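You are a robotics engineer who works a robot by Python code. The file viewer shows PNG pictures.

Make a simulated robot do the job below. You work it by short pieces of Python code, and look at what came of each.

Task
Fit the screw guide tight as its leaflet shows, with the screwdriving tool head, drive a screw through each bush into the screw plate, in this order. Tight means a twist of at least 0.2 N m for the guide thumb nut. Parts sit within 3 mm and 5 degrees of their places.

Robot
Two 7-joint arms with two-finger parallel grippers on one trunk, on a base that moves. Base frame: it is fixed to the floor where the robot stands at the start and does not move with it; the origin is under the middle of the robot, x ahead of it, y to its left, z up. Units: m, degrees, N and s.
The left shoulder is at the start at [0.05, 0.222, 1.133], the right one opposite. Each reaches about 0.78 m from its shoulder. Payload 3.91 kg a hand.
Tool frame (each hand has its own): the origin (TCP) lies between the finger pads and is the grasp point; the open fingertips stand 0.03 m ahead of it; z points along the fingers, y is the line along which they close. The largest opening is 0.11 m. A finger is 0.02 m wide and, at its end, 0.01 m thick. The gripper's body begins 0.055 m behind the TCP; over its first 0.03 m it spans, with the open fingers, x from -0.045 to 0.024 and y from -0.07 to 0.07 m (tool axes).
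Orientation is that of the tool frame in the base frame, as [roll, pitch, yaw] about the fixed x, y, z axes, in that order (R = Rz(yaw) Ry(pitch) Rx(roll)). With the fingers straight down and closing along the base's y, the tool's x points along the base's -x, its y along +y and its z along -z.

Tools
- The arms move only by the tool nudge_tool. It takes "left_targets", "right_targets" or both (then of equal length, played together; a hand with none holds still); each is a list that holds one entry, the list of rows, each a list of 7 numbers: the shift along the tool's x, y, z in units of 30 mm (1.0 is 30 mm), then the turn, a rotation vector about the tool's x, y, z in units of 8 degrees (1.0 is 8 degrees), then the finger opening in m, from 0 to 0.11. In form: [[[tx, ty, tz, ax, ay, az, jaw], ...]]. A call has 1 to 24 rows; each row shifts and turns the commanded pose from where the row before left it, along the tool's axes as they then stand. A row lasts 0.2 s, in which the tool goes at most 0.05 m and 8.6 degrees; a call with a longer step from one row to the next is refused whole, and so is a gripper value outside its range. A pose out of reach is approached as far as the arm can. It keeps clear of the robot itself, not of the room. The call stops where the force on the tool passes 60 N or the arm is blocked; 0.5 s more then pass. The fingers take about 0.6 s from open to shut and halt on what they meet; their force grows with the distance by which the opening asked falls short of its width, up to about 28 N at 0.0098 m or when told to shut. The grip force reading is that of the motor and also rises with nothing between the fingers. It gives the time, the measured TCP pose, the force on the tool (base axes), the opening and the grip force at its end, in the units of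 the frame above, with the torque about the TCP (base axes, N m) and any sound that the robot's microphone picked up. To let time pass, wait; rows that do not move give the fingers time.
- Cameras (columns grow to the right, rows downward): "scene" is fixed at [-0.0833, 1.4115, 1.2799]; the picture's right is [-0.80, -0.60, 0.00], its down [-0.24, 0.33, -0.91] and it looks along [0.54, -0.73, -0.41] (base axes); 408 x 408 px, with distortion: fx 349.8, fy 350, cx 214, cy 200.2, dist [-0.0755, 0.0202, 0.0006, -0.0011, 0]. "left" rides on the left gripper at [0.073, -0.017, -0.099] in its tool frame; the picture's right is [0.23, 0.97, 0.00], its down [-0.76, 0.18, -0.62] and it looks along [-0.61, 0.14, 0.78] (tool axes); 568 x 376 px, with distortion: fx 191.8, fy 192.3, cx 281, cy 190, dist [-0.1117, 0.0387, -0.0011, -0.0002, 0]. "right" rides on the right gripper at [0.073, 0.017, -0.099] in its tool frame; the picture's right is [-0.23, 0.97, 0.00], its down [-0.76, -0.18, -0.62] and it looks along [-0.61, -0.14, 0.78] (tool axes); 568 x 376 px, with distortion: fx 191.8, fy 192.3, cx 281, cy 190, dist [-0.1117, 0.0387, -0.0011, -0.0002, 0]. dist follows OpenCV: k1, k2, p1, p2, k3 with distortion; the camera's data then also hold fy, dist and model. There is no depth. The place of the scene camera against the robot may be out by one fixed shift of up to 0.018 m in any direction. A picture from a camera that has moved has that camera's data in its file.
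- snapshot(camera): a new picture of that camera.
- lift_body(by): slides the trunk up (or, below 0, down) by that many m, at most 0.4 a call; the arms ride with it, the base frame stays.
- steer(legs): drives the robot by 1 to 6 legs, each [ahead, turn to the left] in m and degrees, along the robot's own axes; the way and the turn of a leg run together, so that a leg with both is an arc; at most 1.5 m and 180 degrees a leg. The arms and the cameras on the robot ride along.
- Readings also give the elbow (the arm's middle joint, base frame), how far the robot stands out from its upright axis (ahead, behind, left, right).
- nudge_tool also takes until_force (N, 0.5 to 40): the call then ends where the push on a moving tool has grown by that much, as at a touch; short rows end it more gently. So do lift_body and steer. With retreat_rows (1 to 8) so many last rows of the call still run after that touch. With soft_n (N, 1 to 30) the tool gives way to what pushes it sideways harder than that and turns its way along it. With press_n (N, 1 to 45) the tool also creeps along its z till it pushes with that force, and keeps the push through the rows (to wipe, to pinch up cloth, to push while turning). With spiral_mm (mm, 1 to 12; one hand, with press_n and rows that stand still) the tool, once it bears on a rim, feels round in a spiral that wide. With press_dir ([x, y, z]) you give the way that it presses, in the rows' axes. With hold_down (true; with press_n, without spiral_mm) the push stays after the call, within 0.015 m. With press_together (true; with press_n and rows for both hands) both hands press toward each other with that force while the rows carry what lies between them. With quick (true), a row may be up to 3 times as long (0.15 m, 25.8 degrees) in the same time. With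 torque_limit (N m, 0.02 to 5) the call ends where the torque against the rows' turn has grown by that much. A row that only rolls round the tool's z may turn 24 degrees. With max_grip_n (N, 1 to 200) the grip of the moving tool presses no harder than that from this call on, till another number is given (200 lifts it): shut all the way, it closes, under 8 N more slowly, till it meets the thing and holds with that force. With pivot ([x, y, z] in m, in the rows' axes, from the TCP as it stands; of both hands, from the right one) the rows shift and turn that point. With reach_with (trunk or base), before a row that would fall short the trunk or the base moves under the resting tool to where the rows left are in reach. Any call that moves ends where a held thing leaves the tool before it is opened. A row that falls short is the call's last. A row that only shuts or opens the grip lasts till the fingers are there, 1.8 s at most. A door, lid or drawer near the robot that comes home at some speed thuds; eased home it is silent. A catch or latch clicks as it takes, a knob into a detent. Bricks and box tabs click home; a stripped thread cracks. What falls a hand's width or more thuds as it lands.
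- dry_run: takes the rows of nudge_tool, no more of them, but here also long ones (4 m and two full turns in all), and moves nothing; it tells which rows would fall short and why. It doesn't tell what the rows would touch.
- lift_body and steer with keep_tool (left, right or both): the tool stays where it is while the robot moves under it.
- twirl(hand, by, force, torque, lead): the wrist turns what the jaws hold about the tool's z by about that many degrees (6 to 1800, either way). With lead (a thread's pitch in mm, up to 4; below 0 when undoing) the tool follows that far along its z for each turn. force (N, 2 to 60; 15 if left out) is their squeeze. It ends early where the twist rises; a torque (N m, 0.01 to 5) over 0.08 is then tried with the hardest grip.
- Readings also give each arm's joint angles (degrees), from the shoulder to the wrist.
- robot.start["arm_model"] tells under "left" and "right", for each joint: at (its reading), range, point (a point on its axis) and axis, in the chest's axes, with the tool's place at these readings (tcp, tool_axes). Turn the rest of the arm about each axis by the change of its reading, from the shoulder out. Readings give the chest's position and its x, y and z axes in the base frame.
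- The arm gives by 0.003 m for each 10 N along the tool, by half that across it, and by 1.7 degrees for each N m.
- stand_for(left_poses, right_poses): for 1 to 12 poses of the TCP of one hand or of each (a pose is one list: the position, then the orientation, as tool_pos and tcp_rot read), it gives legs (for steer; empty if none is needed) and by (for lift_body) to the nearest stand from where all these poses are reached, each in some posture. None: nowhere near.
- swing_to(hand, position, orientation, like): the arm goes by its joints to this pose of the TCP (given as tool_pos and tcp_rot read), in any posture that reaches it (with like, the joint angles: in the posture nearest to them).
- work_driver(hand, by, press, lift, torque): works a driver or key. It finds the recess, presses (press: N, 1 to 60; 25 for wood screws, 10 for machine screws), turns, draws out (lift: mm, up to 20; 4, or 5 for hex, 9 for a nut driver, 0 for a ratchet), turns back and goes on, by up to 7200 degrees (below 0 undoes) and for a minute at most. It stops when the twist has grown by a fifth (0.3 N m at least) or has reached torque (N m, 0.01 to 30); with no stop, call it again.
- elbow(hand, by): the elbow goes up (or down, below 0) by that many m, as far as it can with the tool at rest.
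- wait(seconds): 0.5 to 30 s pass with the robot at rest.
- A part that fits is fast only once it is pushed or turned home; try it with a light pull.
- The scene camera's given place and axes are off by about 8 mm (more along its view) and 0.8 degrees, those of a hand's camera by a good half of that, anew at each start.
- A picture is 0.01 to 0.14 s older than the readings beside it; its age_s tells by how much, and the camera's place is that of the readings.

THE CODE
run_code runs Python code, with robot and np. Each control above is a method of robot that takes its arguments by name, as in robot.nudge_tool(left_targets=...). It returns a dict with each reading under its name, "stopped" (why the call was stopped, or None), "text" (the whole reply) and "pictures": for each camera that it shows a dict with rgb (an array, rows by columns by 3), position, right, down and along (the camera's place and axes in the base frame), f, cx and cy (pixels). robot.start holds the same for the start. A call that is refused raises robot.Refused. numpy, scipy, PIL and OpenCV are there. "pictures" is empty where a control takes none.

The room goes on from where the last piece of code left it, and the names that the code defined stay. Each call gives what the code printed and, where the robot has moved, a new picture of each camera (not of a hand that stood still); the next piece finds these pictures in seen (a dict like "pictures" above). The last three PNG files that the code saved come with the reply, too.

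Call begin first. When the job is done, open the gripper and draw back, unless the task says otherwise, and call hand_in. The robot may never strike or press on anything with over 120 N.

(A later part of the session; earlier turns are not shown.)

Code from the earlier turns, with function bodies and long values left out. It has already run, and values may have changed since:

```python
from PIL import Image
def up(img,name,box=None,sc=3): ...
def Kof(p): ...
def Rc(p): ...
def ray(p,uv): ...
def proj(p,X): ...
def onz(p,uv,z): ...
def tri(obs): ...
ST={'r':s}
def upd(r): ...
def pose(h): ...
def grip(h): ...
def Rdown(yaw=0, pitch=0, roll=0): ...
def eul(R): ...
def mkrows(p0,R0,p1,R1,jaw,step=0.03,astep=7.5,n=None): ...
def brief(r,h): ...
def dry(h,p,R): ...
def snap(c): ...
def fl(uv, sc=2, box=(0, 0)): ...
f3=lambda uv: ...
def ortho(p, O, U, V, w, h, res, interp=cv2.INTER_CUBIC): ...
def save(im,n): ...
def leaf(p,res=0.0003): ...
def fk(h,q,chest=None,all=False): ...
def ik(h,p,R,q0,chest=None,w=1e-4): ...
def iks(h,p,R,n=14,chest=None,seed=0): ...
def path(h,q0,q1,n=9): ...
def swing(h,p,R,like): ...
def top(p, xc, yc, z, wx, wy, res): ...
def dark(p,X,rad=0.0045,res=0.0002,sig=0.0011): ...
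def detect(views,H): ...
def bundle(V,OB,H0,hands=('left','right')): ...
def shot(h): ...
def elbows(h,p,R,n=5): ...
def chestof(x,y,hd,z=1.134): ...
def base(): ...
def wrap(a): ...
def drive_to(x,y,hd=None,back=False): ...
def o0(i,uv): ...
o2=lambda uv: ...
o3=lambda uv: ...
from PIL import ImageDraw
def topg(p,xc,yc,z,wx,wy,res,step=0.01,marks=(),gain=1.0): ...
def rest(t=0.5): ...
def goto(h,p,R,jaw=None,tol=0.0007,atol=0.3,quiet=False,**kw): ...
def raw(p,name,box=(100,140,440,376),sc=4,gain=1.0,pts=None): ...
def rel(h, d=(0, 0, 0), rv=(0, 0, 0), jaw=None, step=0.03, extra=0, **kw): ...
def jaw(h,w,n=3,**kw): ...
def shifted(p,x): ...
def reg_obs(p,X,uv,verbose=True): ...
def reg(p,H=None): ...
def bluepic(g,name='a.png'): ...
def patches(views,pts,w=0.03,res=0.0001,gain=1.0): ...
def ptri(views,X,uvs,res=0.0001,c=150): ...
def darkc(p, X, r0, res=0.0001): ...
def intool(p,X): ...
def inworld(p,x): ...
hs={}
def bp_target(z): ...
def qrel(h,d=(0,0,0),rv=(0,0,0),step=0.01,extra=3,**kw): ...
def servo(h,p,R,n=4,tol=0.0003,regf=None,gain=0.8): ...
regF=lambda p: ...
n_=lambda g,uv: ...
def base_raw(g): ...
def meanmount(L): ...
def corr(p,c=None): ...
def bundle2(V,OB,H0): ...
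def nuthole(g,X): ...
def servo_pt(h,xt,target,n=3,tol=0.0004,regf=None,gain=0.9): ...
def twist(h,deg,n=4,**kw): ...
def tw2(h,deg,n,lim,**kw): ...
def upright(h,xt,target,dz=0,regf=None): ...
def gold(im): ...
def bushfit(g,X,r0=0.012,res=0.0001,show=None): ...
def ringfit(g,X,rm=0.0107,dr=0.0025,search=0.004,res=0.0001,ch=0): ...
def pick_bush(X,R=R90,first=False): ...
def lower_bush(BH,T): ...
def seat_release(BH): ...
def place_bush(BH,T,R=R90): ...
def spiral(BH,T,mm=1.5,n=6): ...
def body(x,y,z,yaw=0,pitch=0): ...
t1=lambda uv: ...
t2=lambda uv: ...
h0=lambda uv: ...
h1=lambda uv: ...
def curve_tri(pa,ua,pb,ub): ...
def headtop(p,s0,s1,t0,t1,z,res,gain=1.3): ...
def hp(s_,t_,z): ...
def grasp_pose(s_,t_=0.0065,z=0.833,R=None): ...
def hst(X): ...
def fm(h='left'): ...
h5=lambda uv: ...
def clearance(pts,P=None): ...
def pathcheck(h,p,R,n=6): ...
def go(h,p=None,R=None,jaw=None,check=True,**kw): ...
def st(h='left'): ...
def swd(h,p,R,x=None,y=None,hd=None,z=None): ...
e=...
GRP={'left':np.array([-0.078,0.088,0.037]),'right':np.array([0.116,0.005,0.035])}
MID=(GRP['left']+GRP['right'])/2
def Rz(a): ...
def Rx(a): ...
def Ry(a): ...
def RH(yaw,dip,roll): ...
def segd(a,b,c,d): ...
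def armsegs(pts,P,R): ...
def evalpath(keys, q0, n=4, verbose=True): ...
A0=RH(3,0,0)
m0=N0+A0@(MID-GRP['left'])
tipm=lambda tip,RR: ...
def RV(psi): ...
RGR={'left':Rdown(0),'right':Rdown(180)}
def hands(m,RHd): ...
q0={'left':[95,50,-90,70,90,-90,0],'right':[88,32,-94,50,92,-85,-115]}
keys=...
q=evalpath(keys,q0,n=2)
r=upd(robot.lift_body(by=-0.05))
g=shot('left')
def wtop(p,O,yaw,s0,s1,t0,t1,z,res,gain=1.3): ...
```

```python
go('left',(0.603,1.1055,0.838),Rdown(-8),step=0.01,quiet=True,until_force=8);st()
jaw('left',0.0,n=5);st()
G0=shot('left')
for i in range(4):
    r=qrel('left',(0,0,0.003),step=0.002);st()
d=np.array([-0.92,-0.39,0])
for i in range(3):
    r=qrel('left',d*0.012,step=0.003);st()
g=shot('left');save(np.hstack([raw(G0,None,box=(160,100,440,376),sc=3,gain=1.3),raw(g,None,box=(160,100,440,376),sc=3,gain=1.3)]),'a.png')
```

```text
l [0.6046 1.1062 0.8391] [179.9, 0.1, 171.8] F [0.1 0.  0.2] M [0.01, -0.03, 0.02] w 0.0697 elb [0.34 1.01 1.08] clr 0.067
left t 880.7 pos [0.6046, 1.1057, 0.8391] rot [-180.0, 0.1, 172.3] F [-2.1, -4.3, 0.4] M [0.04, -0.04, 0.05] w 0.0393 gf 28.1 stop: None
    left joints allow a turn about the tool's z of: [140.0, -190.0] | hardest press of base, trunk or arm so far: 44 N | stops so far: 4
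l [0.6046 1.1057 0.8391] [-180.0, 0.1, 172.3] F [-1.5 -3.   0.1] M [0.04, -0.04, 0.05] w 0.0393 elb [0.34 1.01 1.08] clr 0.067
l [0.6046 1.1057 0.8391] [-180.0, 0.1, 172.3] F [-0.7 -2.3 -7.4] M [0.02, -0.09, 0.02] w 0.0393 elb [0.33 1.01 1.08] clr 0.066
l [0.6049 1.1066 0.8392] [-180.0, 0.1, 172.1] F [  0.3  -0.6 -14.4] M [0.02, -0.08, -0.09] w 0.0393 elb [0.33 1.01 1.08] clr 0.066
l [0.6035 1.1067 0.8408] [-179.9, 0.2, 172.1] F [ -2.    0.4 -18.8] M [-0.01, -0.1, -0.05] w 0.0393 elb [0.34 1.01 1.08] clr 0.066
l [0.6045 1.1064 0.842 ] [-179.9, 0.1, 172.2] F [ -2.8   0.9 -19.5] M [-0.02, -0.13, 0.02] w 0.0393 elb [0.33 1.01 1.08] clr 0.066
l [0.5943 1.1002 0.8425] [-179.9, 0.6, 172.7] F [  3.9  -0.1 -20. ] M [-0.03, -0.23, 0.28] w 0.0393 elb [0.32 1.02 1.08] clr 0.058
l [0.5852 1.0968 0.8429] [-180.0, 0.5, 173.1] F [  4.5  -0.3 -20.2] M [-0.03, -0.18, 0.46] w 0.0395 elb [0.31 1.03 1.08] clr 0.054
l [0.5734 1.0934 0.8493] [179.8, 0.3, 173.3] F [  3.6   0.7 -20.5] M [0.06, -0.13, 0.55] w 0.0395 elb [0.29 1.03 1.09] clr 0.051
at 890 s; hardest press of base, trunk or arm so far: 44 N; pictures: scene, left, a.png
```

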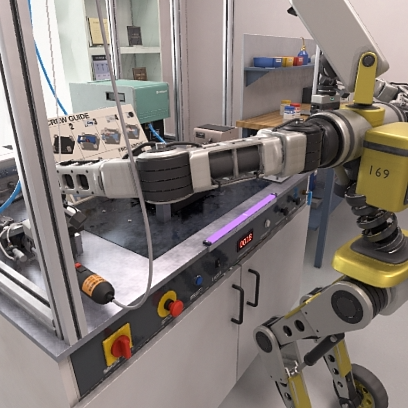

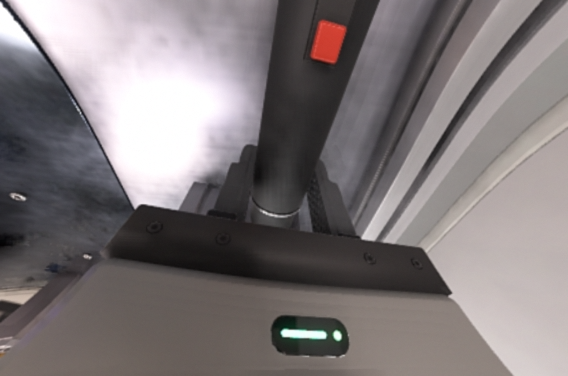

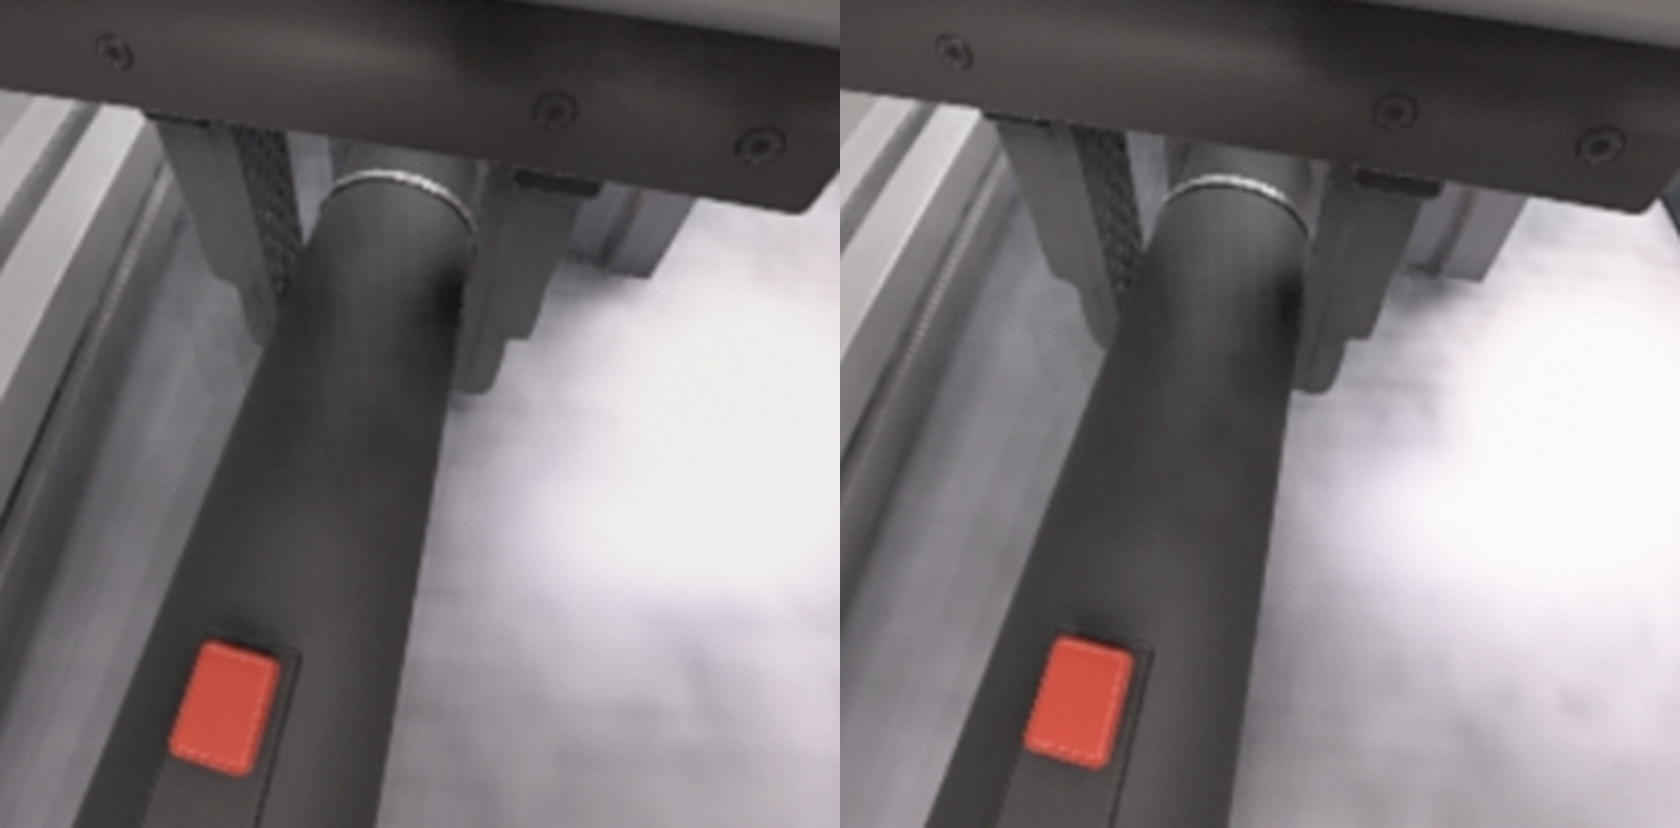

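```python
d=np.array([-0.91,-0.41,0])
for i in range(9):
    p,R=pose('left');Mz=ST['r']['left_moment'][2]
    dy=float(np.clip((Mz-0.3)*4,0,1.5))
    if pathcheck('left',p+d*0.015,R,3).min()<0.025: print('clear stop');break
    r=qrel('left',d*0.015+[0,0,np.clip(0.843-p[2],-0.003,0.002)],rv=(0,0,dy),step=0.003);st()
    if r['stopped']: break
print(ST['r']['chest position'])
g=shot('left');save(np.hstack([raw(G0,None,box=(160,100,440,376),sc=3,gain=1.3),raw(g,None,box=(160,100,440,376),sc=3,gain=1.3)]),'a.png')
```

```text
l [0.5591 1.0862 0.846 ] [179.9, 0.5, 174.0] F [  4.3   0.4 -20.3] M [0.02, -0.09, 0.4] w 0.0399 elb [0.28 1.04 1.08] clr 0.048
l [0.5461 1.0813 0.8433] [180.0, 0.7, 174.4] F [  4.2   1.1 -19.7] M [0.03, -0.12, 0.62] w 0.0399 elb [0.26 1.04 1.08] clr 0.048
l [0.5309 1.0754 0.8431] [179.9, 0.5, 175.5] F [  3.2   0.7 -19.7] M [0.05, -0.11, 0.39] w 0.0399 elb [0.24 1.05 1.09] clr 0.049
l [0.5161 1.0685 0.845 ] [-180.0, 0.6, 176.0] F [  3.4   1.4 -19.4] M [0.03, -0.1, 0.6] w 0.0399 elb [0.23 1.05 1.08] clr 0.051
l [0.505  1.0616 0.8442] [-179.9, 0.6, 177.2] F [  4.9   1.2 -18.5] M [0.14, -0.11, 0.48] w 0.0399 elb [0.22 1.05 1.08] clr 0.054
l [0.4928 1.0563 0.8427] [-180.0, 0.8, 178.0] F [  5.8   1.3 -14. ] M [-0.02, -0.13, 0.51] w 0.0397 elb [0.21 1.05 1.08] clr 0.057
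l [0.4789 1.0514 0.8438] [180.0, 0.6, 178.7] F [  4.3   1.8 -13. ] M [0.02, -0.04, 0.53] w 0.0397 elb [0.19 1.05 1.08] clr 0.058
l [0.4648 1.0464 0.8444] [179.7, 0.8, 179.7] F [  4.9   1.9 -13.7] M [0.07, -0.17, 0.5] w 0.0397 elb [0.18 1.05 1.08] clr 0.060
l [0.4521 1.0389 0.8434] [179.9, 1.2, -179.7] F [ 6.9  2.5 -9.6] M [0.09, -0.22, 0.32] w 0.0395 elb [0.16 1.05 1.08] clr 0.061
[0.0737, 0.5544, 1.0817]
at 906 s; hardest press of base, trunk or arm so far: 44 N; pictures: scene, left, a.png
```

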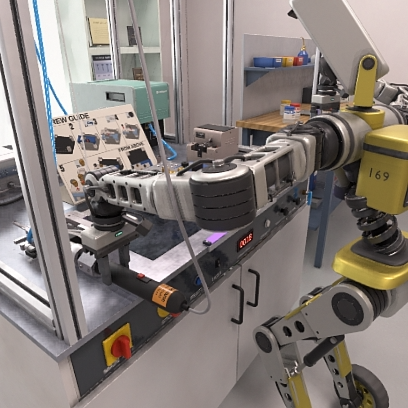

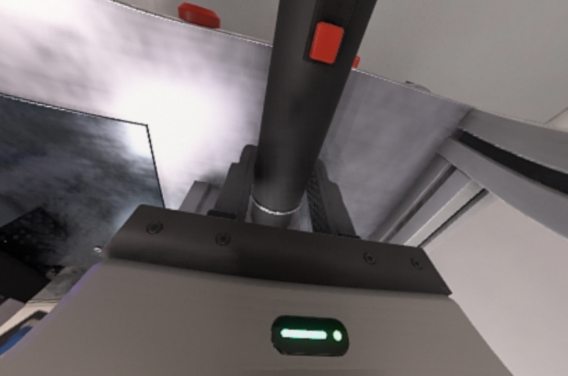

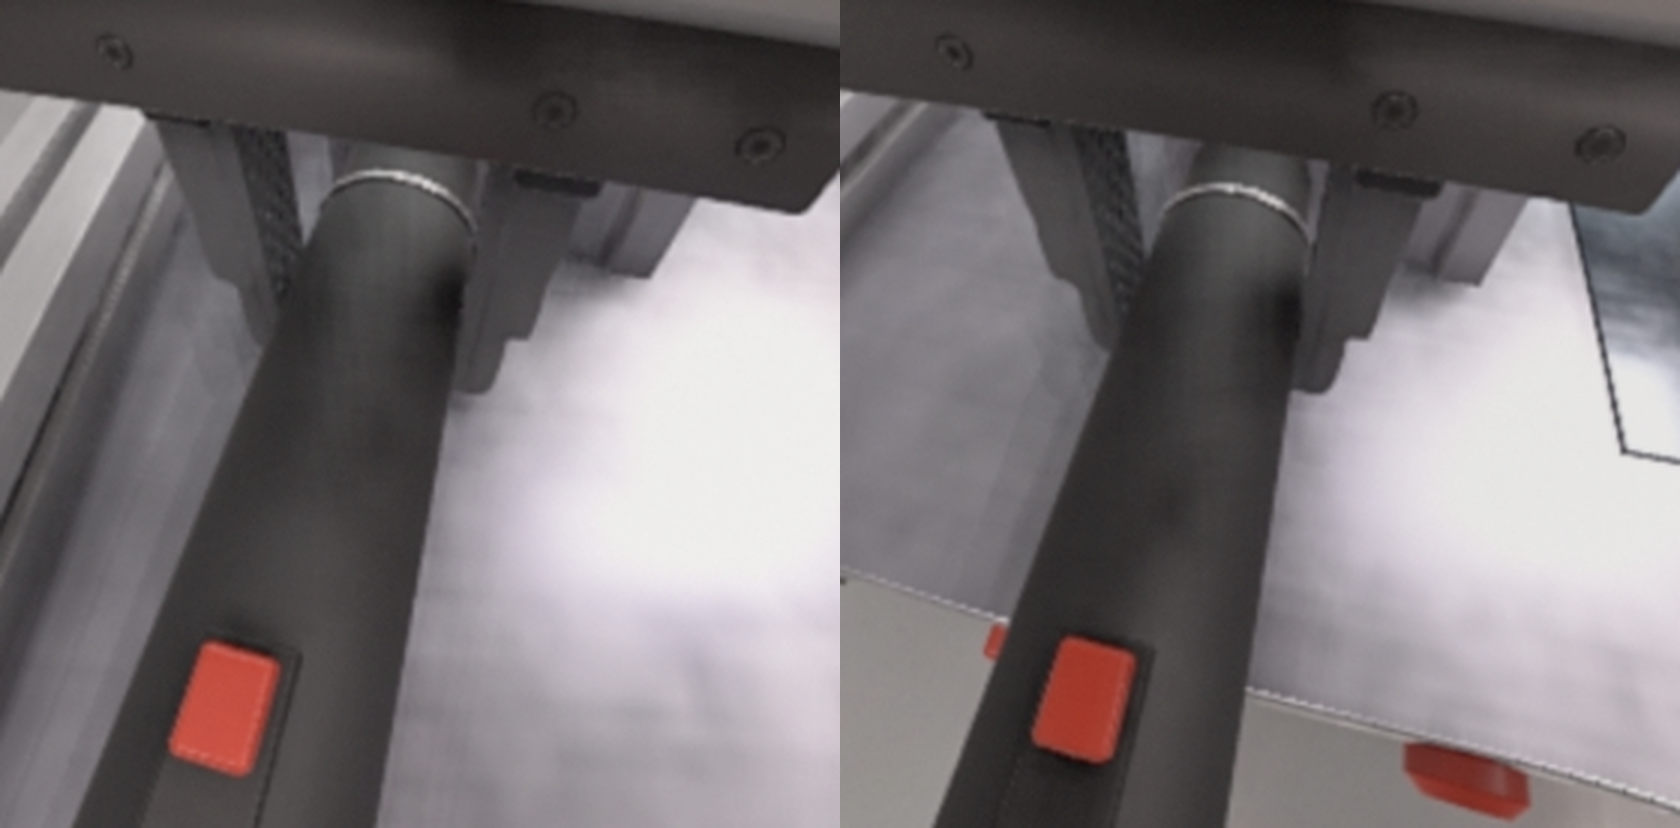

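```python
r=qrel('left',(0.002,0,-0.004),step=0.002);st()
jaw('left',0.065,n=4);st()
r=qrel('left',(0,0,0.075),step=0.012);st()
g=shot('left');save(wtop(g,(0.452,1.039),1,-0.11,0.14,-0.14,0.08,0.827,0.0003),'a.png')
N0=np.array([0.489,1.04,0.837]);A0=RH(1,0,0);m0=N0+A0@(MID-GRP['left'])
for c in [(0.08,0.70,50),(0.08,0.70,42),(0.08,0.72,38),(0.08,0.74,32),(0.06,0.74,35),(0.08,0.68,35),(0.08,0.70,30)]:
    k=(m0,A0,c+(1.06,));print(c,[round(swd(h,*hands(m0,A0)[h],*c,1.06),3) for h in GRP]);evalpath([k,k],q0,n=1)
```

```text
l [0.4521 1.0388 0.8434] [179.9, 1.2, -179.7] F [ 3.5  4.  -0.8] M [0.0, -0.11, 0.3] w 0.0395 elb [0.16 1.06 1.08] clr 0.062
left t 909.5 pos [0.4515, 1.0404, 0.8459] rot [-179.9, 1.2, -179.5] F [0.6, -0.1, -1.0] M [-0.01, 0.0, 0.01] w 0.0654 gf 0.0 stop: None
    left joints allow a turn about the tool's z of: [170.0, -160.0] | hardest press of base, trunk or arm so far: 44 N | stops so far: 4
l [0.4515 1.0404 0.8459] [-179.9, 1.2, -179.5] F [ 0.3  0.4 -3.3] M [-0.01, 0.0, 0.01] w 0.0654 elb [0.16 1.05 1.08] clr 0.061
l [0.4498 1.0382 0.9116] [180.0, 0.4, 179.4] F [-0.1  0.1 -0.3] M [0.0, -0.01, 0.03] w 0.0654 elb [0.16 1.05 1.08] clr 0.063
(0.08, 0.7, 50) [np.float64(0.571), np.float64(0.544)]
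0 0.00  l[87, -17, -92, 35, 89, -87, 3] e0 mg6 cl75 r[88, 33, -94, 52, 92, -85, -112] e0 mg30 cl180 arms101 tip [0.88 1.05 0.83] rear [0.28 1.04 0.83]
0 1.00  l[87, -17, -92, 35, 89, -87, 3] e0 mg6 cl75 r[88, 33, -94, 52, 92, -85, -112] e0 mg30 cl180 arms101 tip [0.88 1.05 0.83] rear [0.28 1.04 0.83]
(0.08, 0.7, 42) [np.float64(0.54), np.float64(0.575)]
0 0.00  l[87, 0, -92, 54, 89, -87, 13] e0 mg23 cl56 r[87, 14, -94, 31, 92, -86, -122] e0 mg29 cl180 arms96 tip [0.88 1.05 0.83] rear [0.28 1.04 0.83]
0 1.00  l[87, 0, -92, 54, 89, -87, 13] e0 mg23 cl56 r[87, 14, -94, 31, 92, -86, -122] e0 mg29 cl180 arms96 tip [0.88 1.05 0.83] rear [0.28 1.04 0.83]
(0.08, 0.72, 38) [np.float64(0.52), np.float64(0.577)]
0 0.00  l[87, 6, -92, 63, 89, -87, 20] e0 mg28 cl39 r[87, 10, -94, 29, 92, -86, -124] e0 mg27 cl180 arms94 tip [0.88 1.05 0.83] rear [0.28 1.04 0.83]
0 1.00  l[87, 6, -92, 63, 89, -87, 20] e0 mg28 cl39 r[87, 10, -94, 29, 92, -86, -124] e0 mg27 cl180 arms94 tip [0.88 1.05 0.83] rear [0.28 1.04 0.83]
(0.08, 0.74, 32) [np.float64(0.493), np.float64(0.587)]
0 0.00  l[87, 14, -92, 74, 88, -86, 29] e0 mg29 cl19 r[87, -5, -93, 8, 92, -86, -136] e0 mg6 cl180 arms78 tip [0.88 1.05 0.83] rear [0.28 1.04 0.83]
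0 1.00  l[87, 14, -92, 74, 88, -86, 29] e0 mg29 cl19 r[87, -5, -93, 8, 92, -86, -136] e0 mg6 cl180 arms78 tip [0.88 1.05 0.83] rear [0.28 1.04 0.83]
(0.06, 0.74, 35) [np.float64(0.524), np.float64(0.591)]
0 0.00  l[87, 5, -92, 61, 89, -87, 22] e0 mg28 cl34 r[87, 0, -92, 8, 92, -86, -138] e3 mg6 cl181 arms76 tip [0.88 1.05 0.83] rear [0.28 1.04 0.83]
0 1.00  l[87, 5, -92, 61, 89, -87, 22] e0 mg28 cl34 r[87, 0, -92, 8, 92, -86, -138] e3 mg6 cl181 arms76 tip [0.88 1.05 0.83] rear [0.28 1.04 0.83]
(0.08, 0.68, 35) [np.float64(0.518), np.float64(0.616)]
0 0.00  l[87, 13, -92, 64, 89, -86, 17] e0 mg29 cl49 r[87, -6, -92, 8, 91, -82, -132] e21 mg6 cl195 arms84 tip [0.88 1.05 0.83] rear [0.28 1.04 0.83]
0 1.00  l[87, 13, -92, 64, 89, -86, 17] e0 mg29 cl49 r[87, -6, -92, 8, 91, -82, -132] e21 mg6 cl195 arms84 tip [0.88 1.05 0.83] rear [0.28 1.04 0.83]
(0.08, 0.7, 30) [np.float64(0.493), np.float64(0.622)]
0 0.00  l[87, 20, -92, 73, 89, -86, 24] e0 mg29 cl30 r[87, -10, -92, 8, 91, -82, -133] e25 mg6 cl198 arms82 tip [0.88 1.05 0.83] rear [0.28 1.04 0.83]
0 1.00  l[87, 20, -92, 73, 89, -86, 24] e0 mg29 cl30 r[87, -10, -92, 8, 91, -82, -133] e25 mg6 cl198 arms82 tip [0.88 1.05 0.83] rear [0.28 1.04 0.83]
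at 912 s; hardest press of base, trunk or arm so far: 44 N; pictures: scene, left, a.png
```

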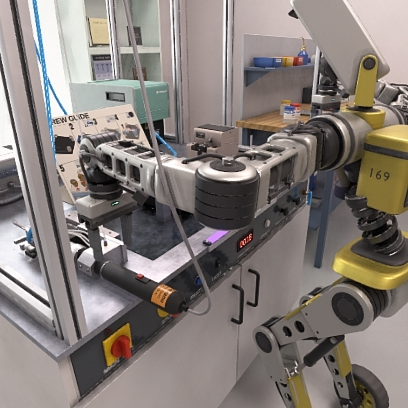

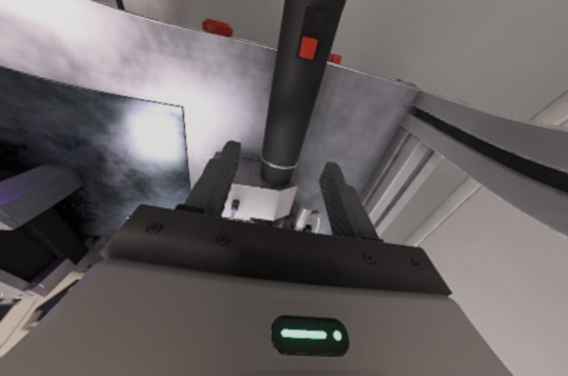

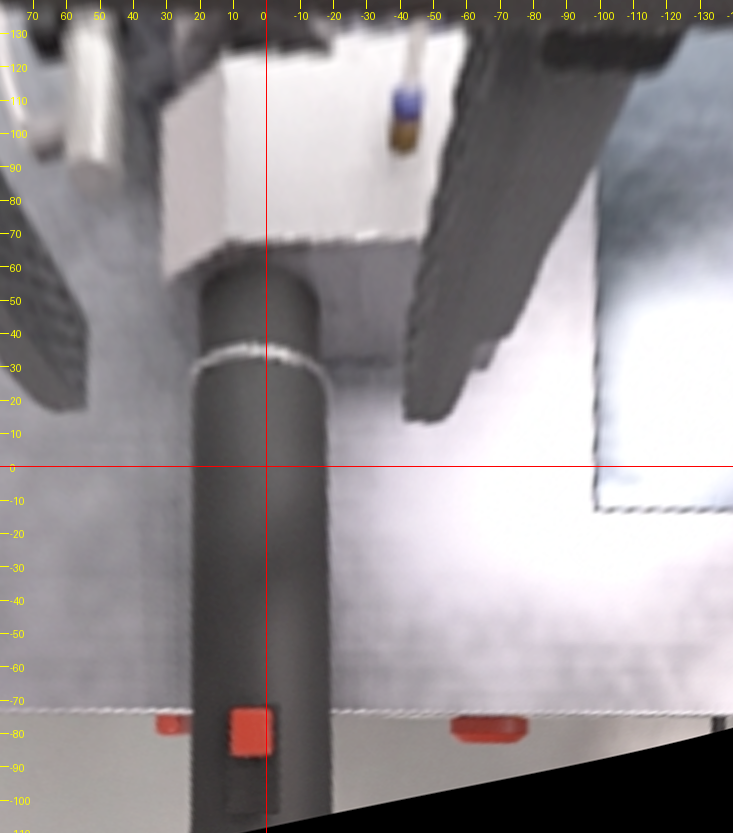

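```python
go('left',(0.44,1.0,0.97),Rdown(0),step=0.02,quiet=True);st()
go('left',(0.47,0.80,1.03),Rdown(-15),step=0.03,quiet=True);st()
KB=[((0.564,-0.151,-0.224),RH(-44,0,0)),((0.50,-0.06,-0.17),RH(-62,8,25)),((0.50,-0.02,-0.10),RH(-78,28,58)),((0.53,-0.01,-0.02),RH(-88,60,82)),((0.55,0.0,0.03),RH(-90,90,90)),((0.55,0,-0.04),RH(-90,90,90))]
c=(0.08,0.71,5,1.23)
kw=[(np.array([c[0],c[1],c[3]])+Rz(c[2])@np.array(m),Rz(c[2])@R,c) for m,R in KB]
q=evalpath(kw,q0,n=2)
```

```text
l [0.4401 0.9997 0.9689] [179.6, -0.1, -180.0] F [-1.1 -0.3 -0.1] M [0.01, -0.01, -0.01] w 0.0654 elb [0.17 1.05 1.08] clr 0.098
left t 915.6 pos [0.4719, 0.7997, 1.033] rot [-179.7, 0.1, 165.2] F [-0.2, -0.3, 0.6] M [-0.02, 0.0, 0.02] w 0.0654 gf 0.0 stop: None
    left joints allow a turn about the tool's z of: [210.0, -120.0] | the left forearm leant on something, up to 7 N | hardest press of base, trunk or arm so far: 44 N | stops so far: 4
Traceback (most recent call last):
  File "code122", line 2, in <module>
    go('left',(0.47,0.80,1.03),Rdown(-15),step=0.03,quiet=True);st()
    ~~^^^^^^^^^^^^^^^^^^^^^^^^^^^^^^^^^^^^^^^^^^^^^^^^^^^^^^^^^
  File "code97", line 24, in go
    if 'leant' in r['text'] or 'blocked' in r['text']: brief(r,h);raise RuntimeError('arm contact')
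                                                                  ^^^^^^^^^^^^^^^^^^^^^^^^^^^^^^^^^
RuntimeError: arm contact
at 916 s; hardest press of base, trunk or arm so far: 44 N; pictures: scene, left
```

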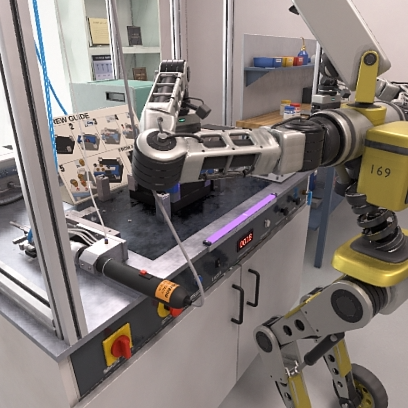

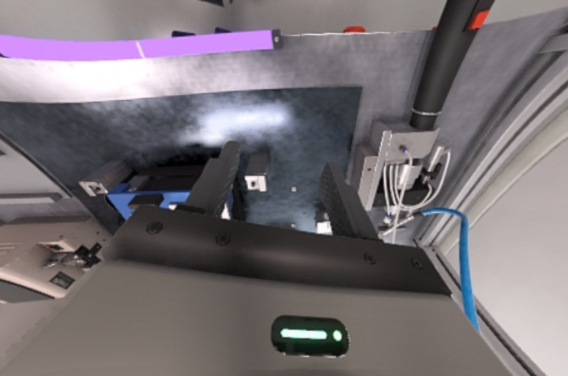

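```python
r=upd(robot.wait(seconds=0.5));st();print([l for l in r['text'].split('\n') if 'lean' in l]);print(r['left_joint angles'],r['left_elbow'])
sp=snap('scene')
def sview(p,box,sc,name=None,pts=None,gain=1.0):
    im=p['rgb'][box[1]:box[3],box[0]:box[2]]
    if gain!=1: im=(255*(im/255.)**(1/gain)).astype('u1')
    im=Image.fromarray(np.ascontiguousarray(im)).resize((int((box[2]-box[0])*sc),int((box[3]-box[1])*sc)),Image.LANCZOS)
    if pts is not None:
        d=ImageDraw.Draw(im)
        for uv in np.atleast_2d(proj(p,np.array(pts))):
            u=(uv[0]-box[0]+0.5)*sc-0.5;v=(uv[1]-box[1]+0.5)*sc-0.5
            d.line([(u-7,v),(u+7,v)],fill=(255,0,0));d.line([(u,v-7),(u,v+7)],fill=(255,0,0))
    if name: im.save(name)
    return np.array(im)
P,Rq,pts=fk('left',np.array(r['left_joint angles']),all=True)
sview(sp,(40,0,300,330),4,'a.png',pts=pts);print(pts.round(3))
```

```text
l [0.4719 0.7996 1.0329] [-179.7, 0.0, 165.2] F [ 0.2 -0.2 -0.5] M [-0.05, -0.01, 0.01] w 0.0654 elb [0.32 1.02 1.1 ] clr 0.102
['the left forearm leant on something, up to 5 N']
[90.2, 79.7, -62.1, 120.8, 105.5, -113.6, 44.5] [0.3212, 1.0178, 1.1001]
[[0.163 0.692 1.089]
 [0.18  0.755 1.089]
 [0.218 0.835 1.089]
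 [0.322 1.016 1.099]
 [0.381 0.956 1.141]
 [0.472 0.802 1.22 ]
 [0.472 0.801 1.165]]
at 917 s; hardest press of base, trunk or arm so far: 44 N; pictures: scene, a.png
```

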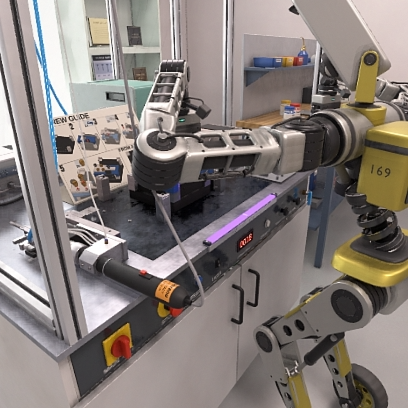

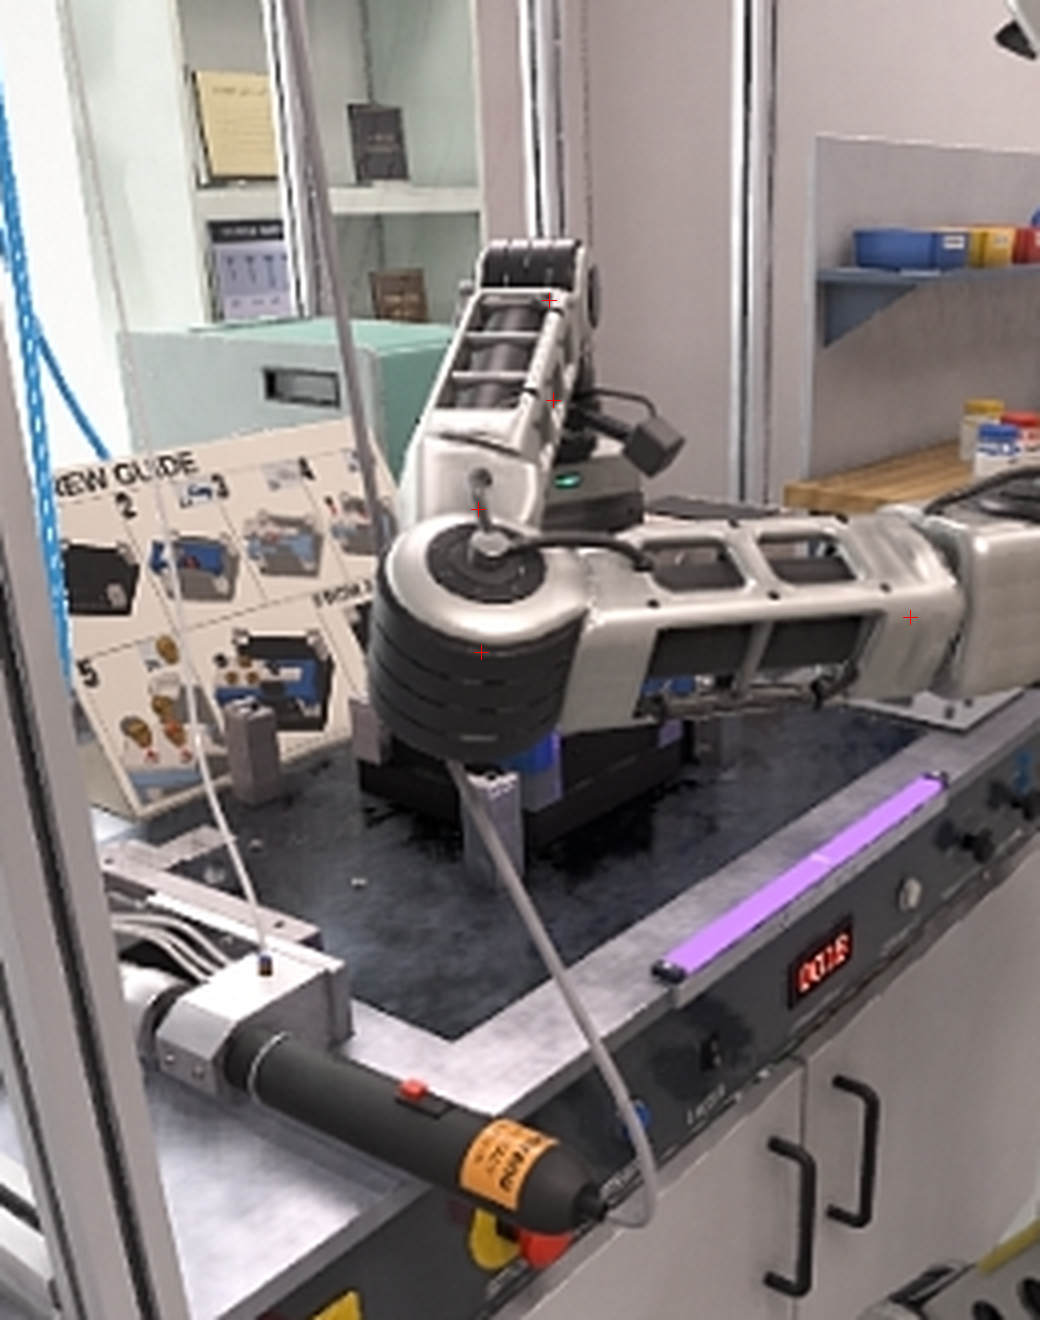

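```python
r=upd(robot.steer(legs=[[-0.2,0]]));print(base(),r['stopped'],[l for l in r['text'].split('\n') if 'lean' in l]);st()
r=upd(robot.wait(seconds=1.0));print([l for l in r['text'].split('\n') if 'lean' in l])
sp=snap('scene');sview(sp,(0,0,408,408),3,'a.png')
```

```text
[-0.1163, 0.6044, -14.3] None ['the left forearm leant on something, up to 6 N']
l [0.2784 0.8535 1.0313] [-179.7, 0.1, 165.4] F [ 0.6  0.1 -0.2] M [0.01, -0.03, 0.02] w 0.0654 elb [0.13 1.07 1.1 ] clr 0.208
[]
at 920 s; hardest press of base, trunk or arm so far: 44 N; pictures: scene, right, left, a.png
```

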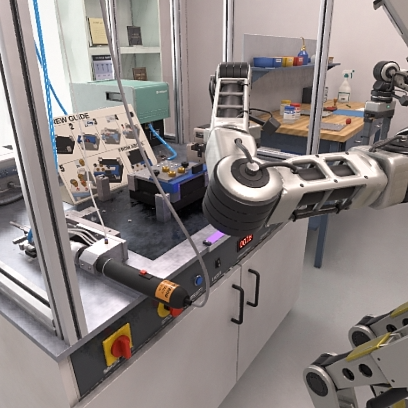

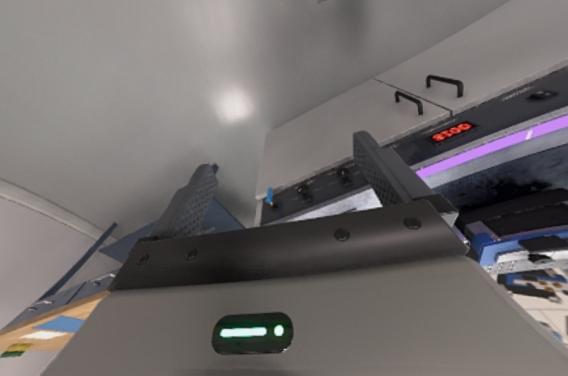

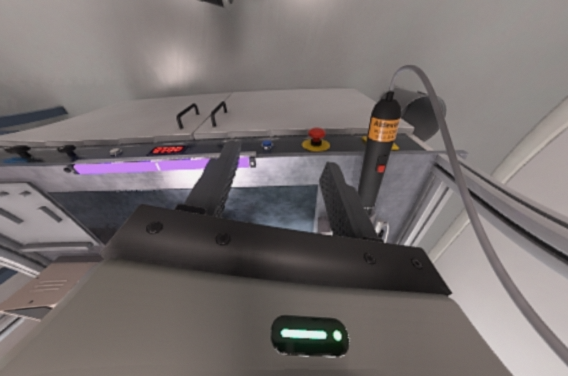

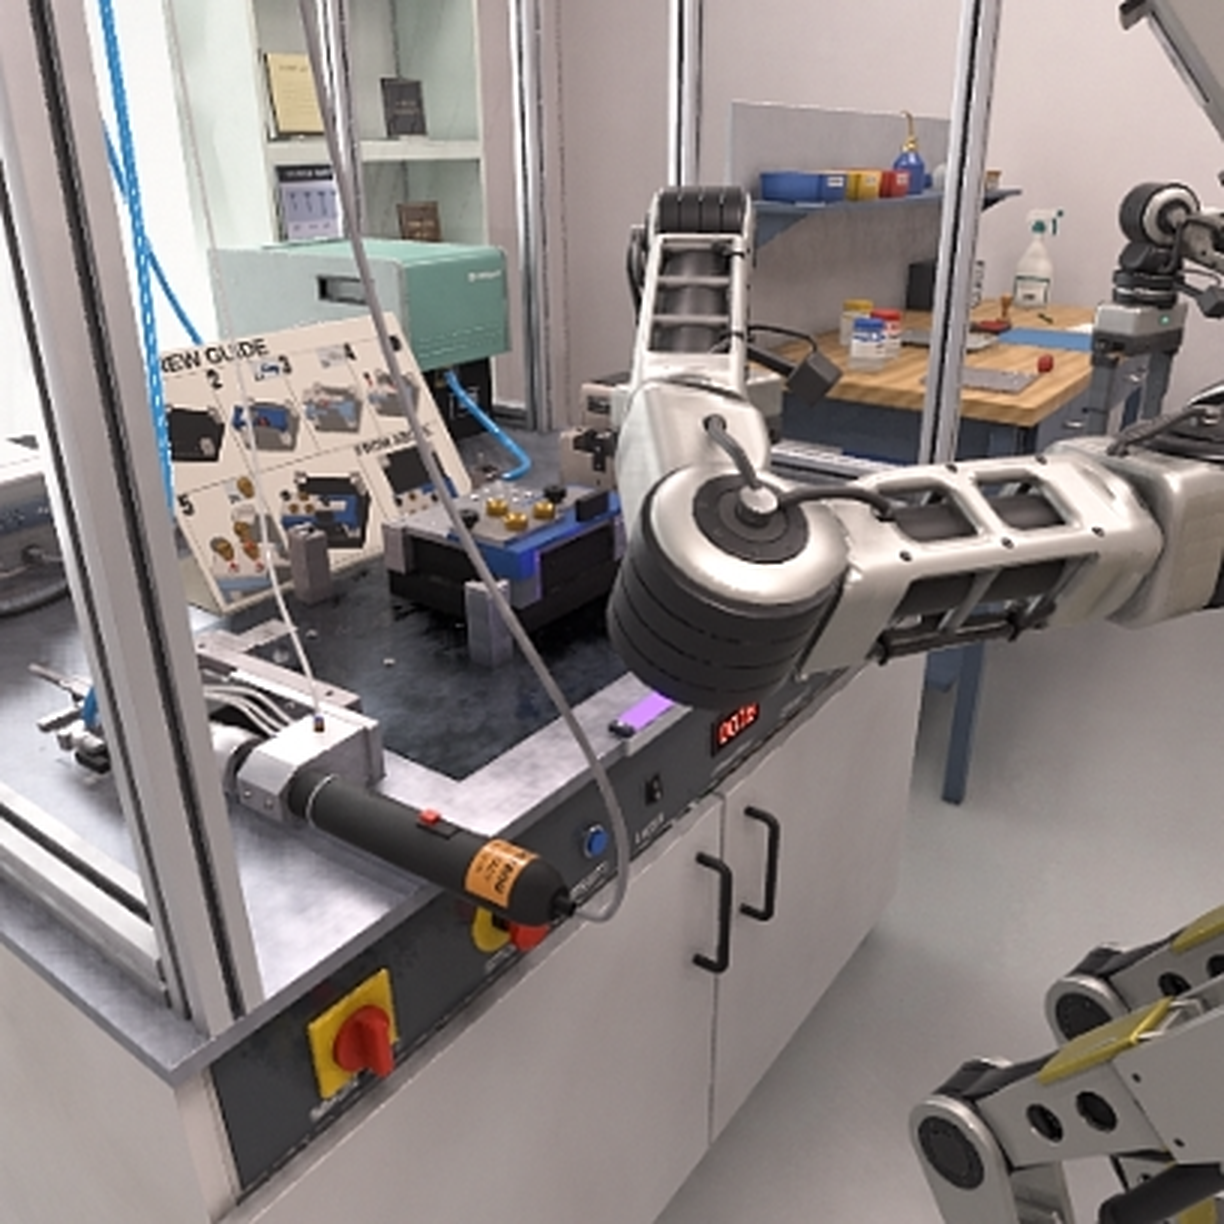

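```python
r=upd(robot.lift_body(by=0.135));print(r['chest position'],r['trunk travel left (down, up)'])
def b2w(m,R):
    b=base();cz=ST['r']['chest position'][2]
    return np.array([b[0],b[1],cz])+Rz(b[2])@np.array(m),Rz(b[2])@R
mW,RW=b2w(*KB[0]);hs=hands(mW,RW);print(hs['left'][0],hs['right'][0])
pr=hs['right'][0]+Rz(base()[2])@np.array([-0.08,-0.05,0.06])
qr,e=ik('right',pr,hs['right'][1],[88,32,-94,50,92,-85,-115]);print(qr.round(),e)
swing('right',pr,hs['right'][1],qr)
jaw('right',0.05,n=4)
go('right',*hs['right'],quiet=True);st('right')
go('left',*hs['left'],quiet=True);st()
print(ST['r']['left_joint angles'],ST['r']['right_joint angles'])
```

```text
[-0.1187, 0.6037, 1.2246] [-0.467, 0.015]
Traceback (most recent call last):
  File "code125", line 5, in <module>
    mW,RW=b2w(*KB[0]);hs=hands(mW,RW);print(hs['left'][0],hs['right'][0])
               ^^
NameError: name 'KB' is not defined
at 922 s; hardest press of base, trunk or arm so far: 44 N; pictures: scene, right, left
```

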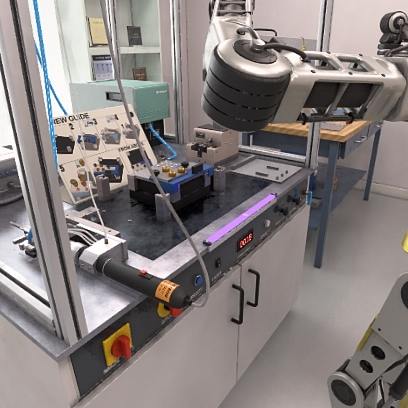

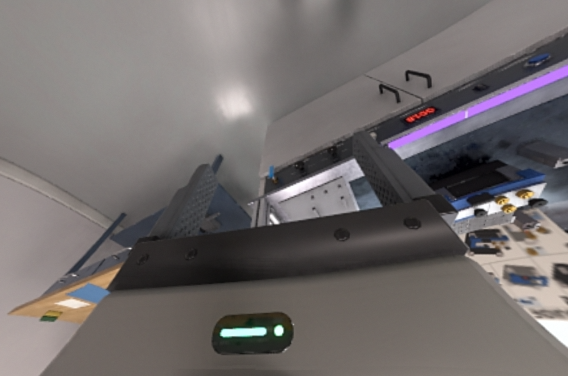

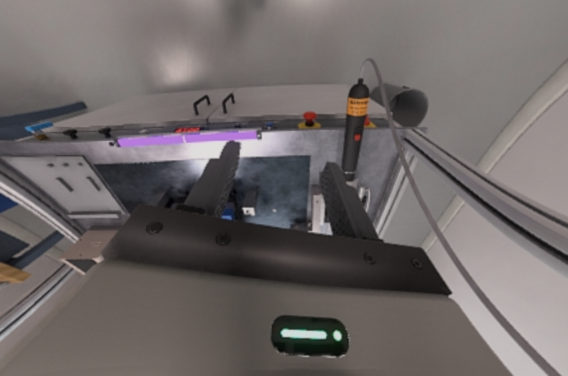

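```python
KB=[((0.564,-0.151,-0.224),RH(-44,0,0)),((0.50,-0.06,-0.17),RH(-62,8,25)),((0.50,-0.02,-0.10),RH(-78,28,58)),((0.53,-0.01,-0.02),RH(-88,60,82)),((0.55,0.0,0.03),RH(-90,90,90)),((0.55,0,-0.04),RH(-90,90,90))]
c=(0.08,0.71,5,1.23)
kw=[(np.array([c[0],c[1],c[3]])+Rz(c[2])@np.array(m),Rz(c[2])@R,c) for m,R in KB]
q=evalpath(kw,q0,n=2)
mW,RW=b2w(*KB[0]);hs=hands(mW,RW);print(hs['left'][0],hs['right'][0])
pr=hs['right'][0]+Rz(base()[2])@np.array([-0.08,-0.05,0.06])
qr,e=ik('right',pr,hs['right'][1],[88,32,-94,50,92,-85,-115]);print(pr,qr.round(),e)
qa=np.array(ST['r']['right_joint angles'])
for a in np.linspace(0,1,7):
    P,Rq,pts=fk('right',qa*(1-a)+qr*a,all=True);print(P.round(2),round(clearance(pts,P),3))
```

```text
0 0.00  l[87, -6, -92, 49, 89, -87, 11] e0 mg17 cl194 r[88, 25, -94, 45, 92, -85, -116] e0 mg30 cl321 arms100 tip [0.91 0.45 1.  ] rear [0.44 0.83 1.  ]
0 0.50  l[94, 3, -96, 71, 84, -92, 13] e0 mg23 cl149 r[87, 40, -90, 78, 91, -74, -89] e0 mg41 cl246 arms101 tip [0.85 0.46 1.02] rear [0.45 0.91 1.05]
0 1.00  l[102, 10, -99, 88, 80, -97, 12] e0 mg18 cl115 r[84, 49, -88, 101, 82, -63, -63] e0 mg43 cl210 arms101 tip [0.78 0.47 1.03] rear [0.45 0.97 1.11]
1 0.50  l[111, 9, -104, 93, 71, -100, 3] e0 mg15 cl123 r[74, 54, -81, 116, 58, -50, -33] e0 mg28 cl194 arms101 tip [0.73 0.46 1.03] rear [0.5  0.99 1.2 ]
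1 1.00  l[120, 8, -108, 101, 61, -100, -6] e0 mg15 cl126 r[56, 49, -70, 123, 21, -52, -2] e0 mg21 cl211 arms101 tip [0.69 0.48 1.02] rear [0.53 0.99 1.3 ]
2 0.50  l[128, 6, -113, 101, 54, -94, -23] e0 mg21 cl142 r[45, 37, -63, 122, -5, -60, 18] e0 mg22 cl259 arms101 tip [0.66 0.51 0.99] rear [0.58 0.94 1.41]
2 1.00  l[134, 5, -116, 102, 45, -84, -37] e0 mg28 cl150 r[41, 20, -61, 114, -27, -68, 35] e0 mg30 cl335 arms101 tip [0.65 0.57 0.97] rear [0.61 0.86 1.49]
3 0.50  l[138, 3, -118, 98, 45, -77, -52] e0 mg26 cl167 r[42, 9, -58, 107, -33, -71, 46] e0 mg32 cl358 arms101 tip [0.64 0.64 0.96] rear [0.63 0.79 1.54]
3 1.00  l[140, 0, -121, 95, 45, -70, -66] e0 mg23 cl181 r[44, -2, -55, 98, -39, -74, 57] e0 mg21 cl315 arms101 tip [0.64 0.72 0.96] rear [0.64 0.72 1.56]
4 0.50  l[137, 0, -122, 97, 40, -73, -62] e0 mg23 cl179 r[41, -1, -57, 96, -42, -71, 62] e0 mg22 cl315 arms101 tip [0.64 0.72 0.93] rear [0.64 0.72 1.53]
4 1.00  l[132, -1, -123, 99, 36, -77, -58] e0 mg22 cl178 r[38, 0, -59, 94, -46, -69, 67] e0 mg23 cl315 arms101 tip [0.64 0.72 0.89] rear [0.64 0.72 1.49]
[0.3754 0.422  1.0016] [0.4064 0.2133 0.9996]
[0.3165 0.1848 1.0596] [  95.   46.  -93.   77.   93.  -91. -106.] 4.4084399564714753e-07
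[0.13 0.23 1.16] 0.258
[0.19 0.35 1.21] 0.223
[0.28 0.38 1.31] 0.192
[0.39 0.31 1.35] 0.16
[0.45 0.2  1.28] 0.096
[0.42 0.15 1.14] 0.052
[0.32 0.18 1.06] 0.103
at 922 s; hardest press of base, trunk or arm so far: 44 N; pictures: none, as the robot has not moved
```

```python
r=upd(robot.steer(legs=[[-0.2,0]]));print(base(),r['stopped'])
mW,RW=b2w(*KB[0]);hs=hands(mW,RW)
pr=hs['right'][0]+Rz(base()[2])@np.array([-0.08,-0.05,0.06])
qr,e=ik('right',pr,hs['right'][1],[88,32,-94,50,92,-85,-115])
swing('right',pr,hs['right'][1],qr)
jaw('right',0.05,n=4)
go('right',*hs['right'],quiet=True);st('right')
go('left',*hs['left'],quiet=True);st()
print(ST['r']['left_joint angles'],ST['r']['right_joint angles'],ST['r']['chest position'])
```

```text
[-0.3128, 0.6568, -14.9] None
right t 929.4 pos [0.117, 0.2339, 1.0595] rot [-180.0, -0.2, -58.6] F [0.7, 0.1, -0.4] M [-0.02, 0.02, -0.01] w 0.1101 gf 0.0 stop: None
    hardest press of base, trunk or arm so far: 44 N | stops so far: 4
[94.4, 47.3, -90.9, 78.4, 92.3, -92.8, -105.1] [-0.1683, 0.1699, 1.233]
right t 930.7 pos [0.1163, 0.2336, 1.0581] rot [-180.0, -0.2, -58.6] F [-1.1, -0.2, -0.4] M [0.01, 0.0, -0.02] w 0.0495 gf 0.0 stop: None
    right joints allow a turn about the tool's z of: [270.0, -60.0] | hardest press of base, trunk or arm so far: 44 N | stops so far: 4
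r [0.211  0.2636 1.0022] [179.8, 0.0, -59.2] F [-0.3 -0.5  0.1] M [0.03, -0.01, -0.01] w 0.0495 elb [-0.08  0.26  1.21] clr 0.226
l [0.1802 0.4702 1.0004] [179.9, 0.1, 121.2] F [ 0.1  0.  -0.6] M [-0.01, -0.01, 0.02] w 0.0654 elb [0.06 0.73 1.19] clr 0.418
[82.0, -6.0, -82.7, 49.9, 78.4, -91.0, 11.2] [86.8, 23.9, -91.2, 44.3, 89.6, -86.2, -115.2] [-0.3099, 0.6552, 1.2282]
at 936 s; hardest press of base, trunk or arm so far: 44 N; pictures: scene, right, left
```

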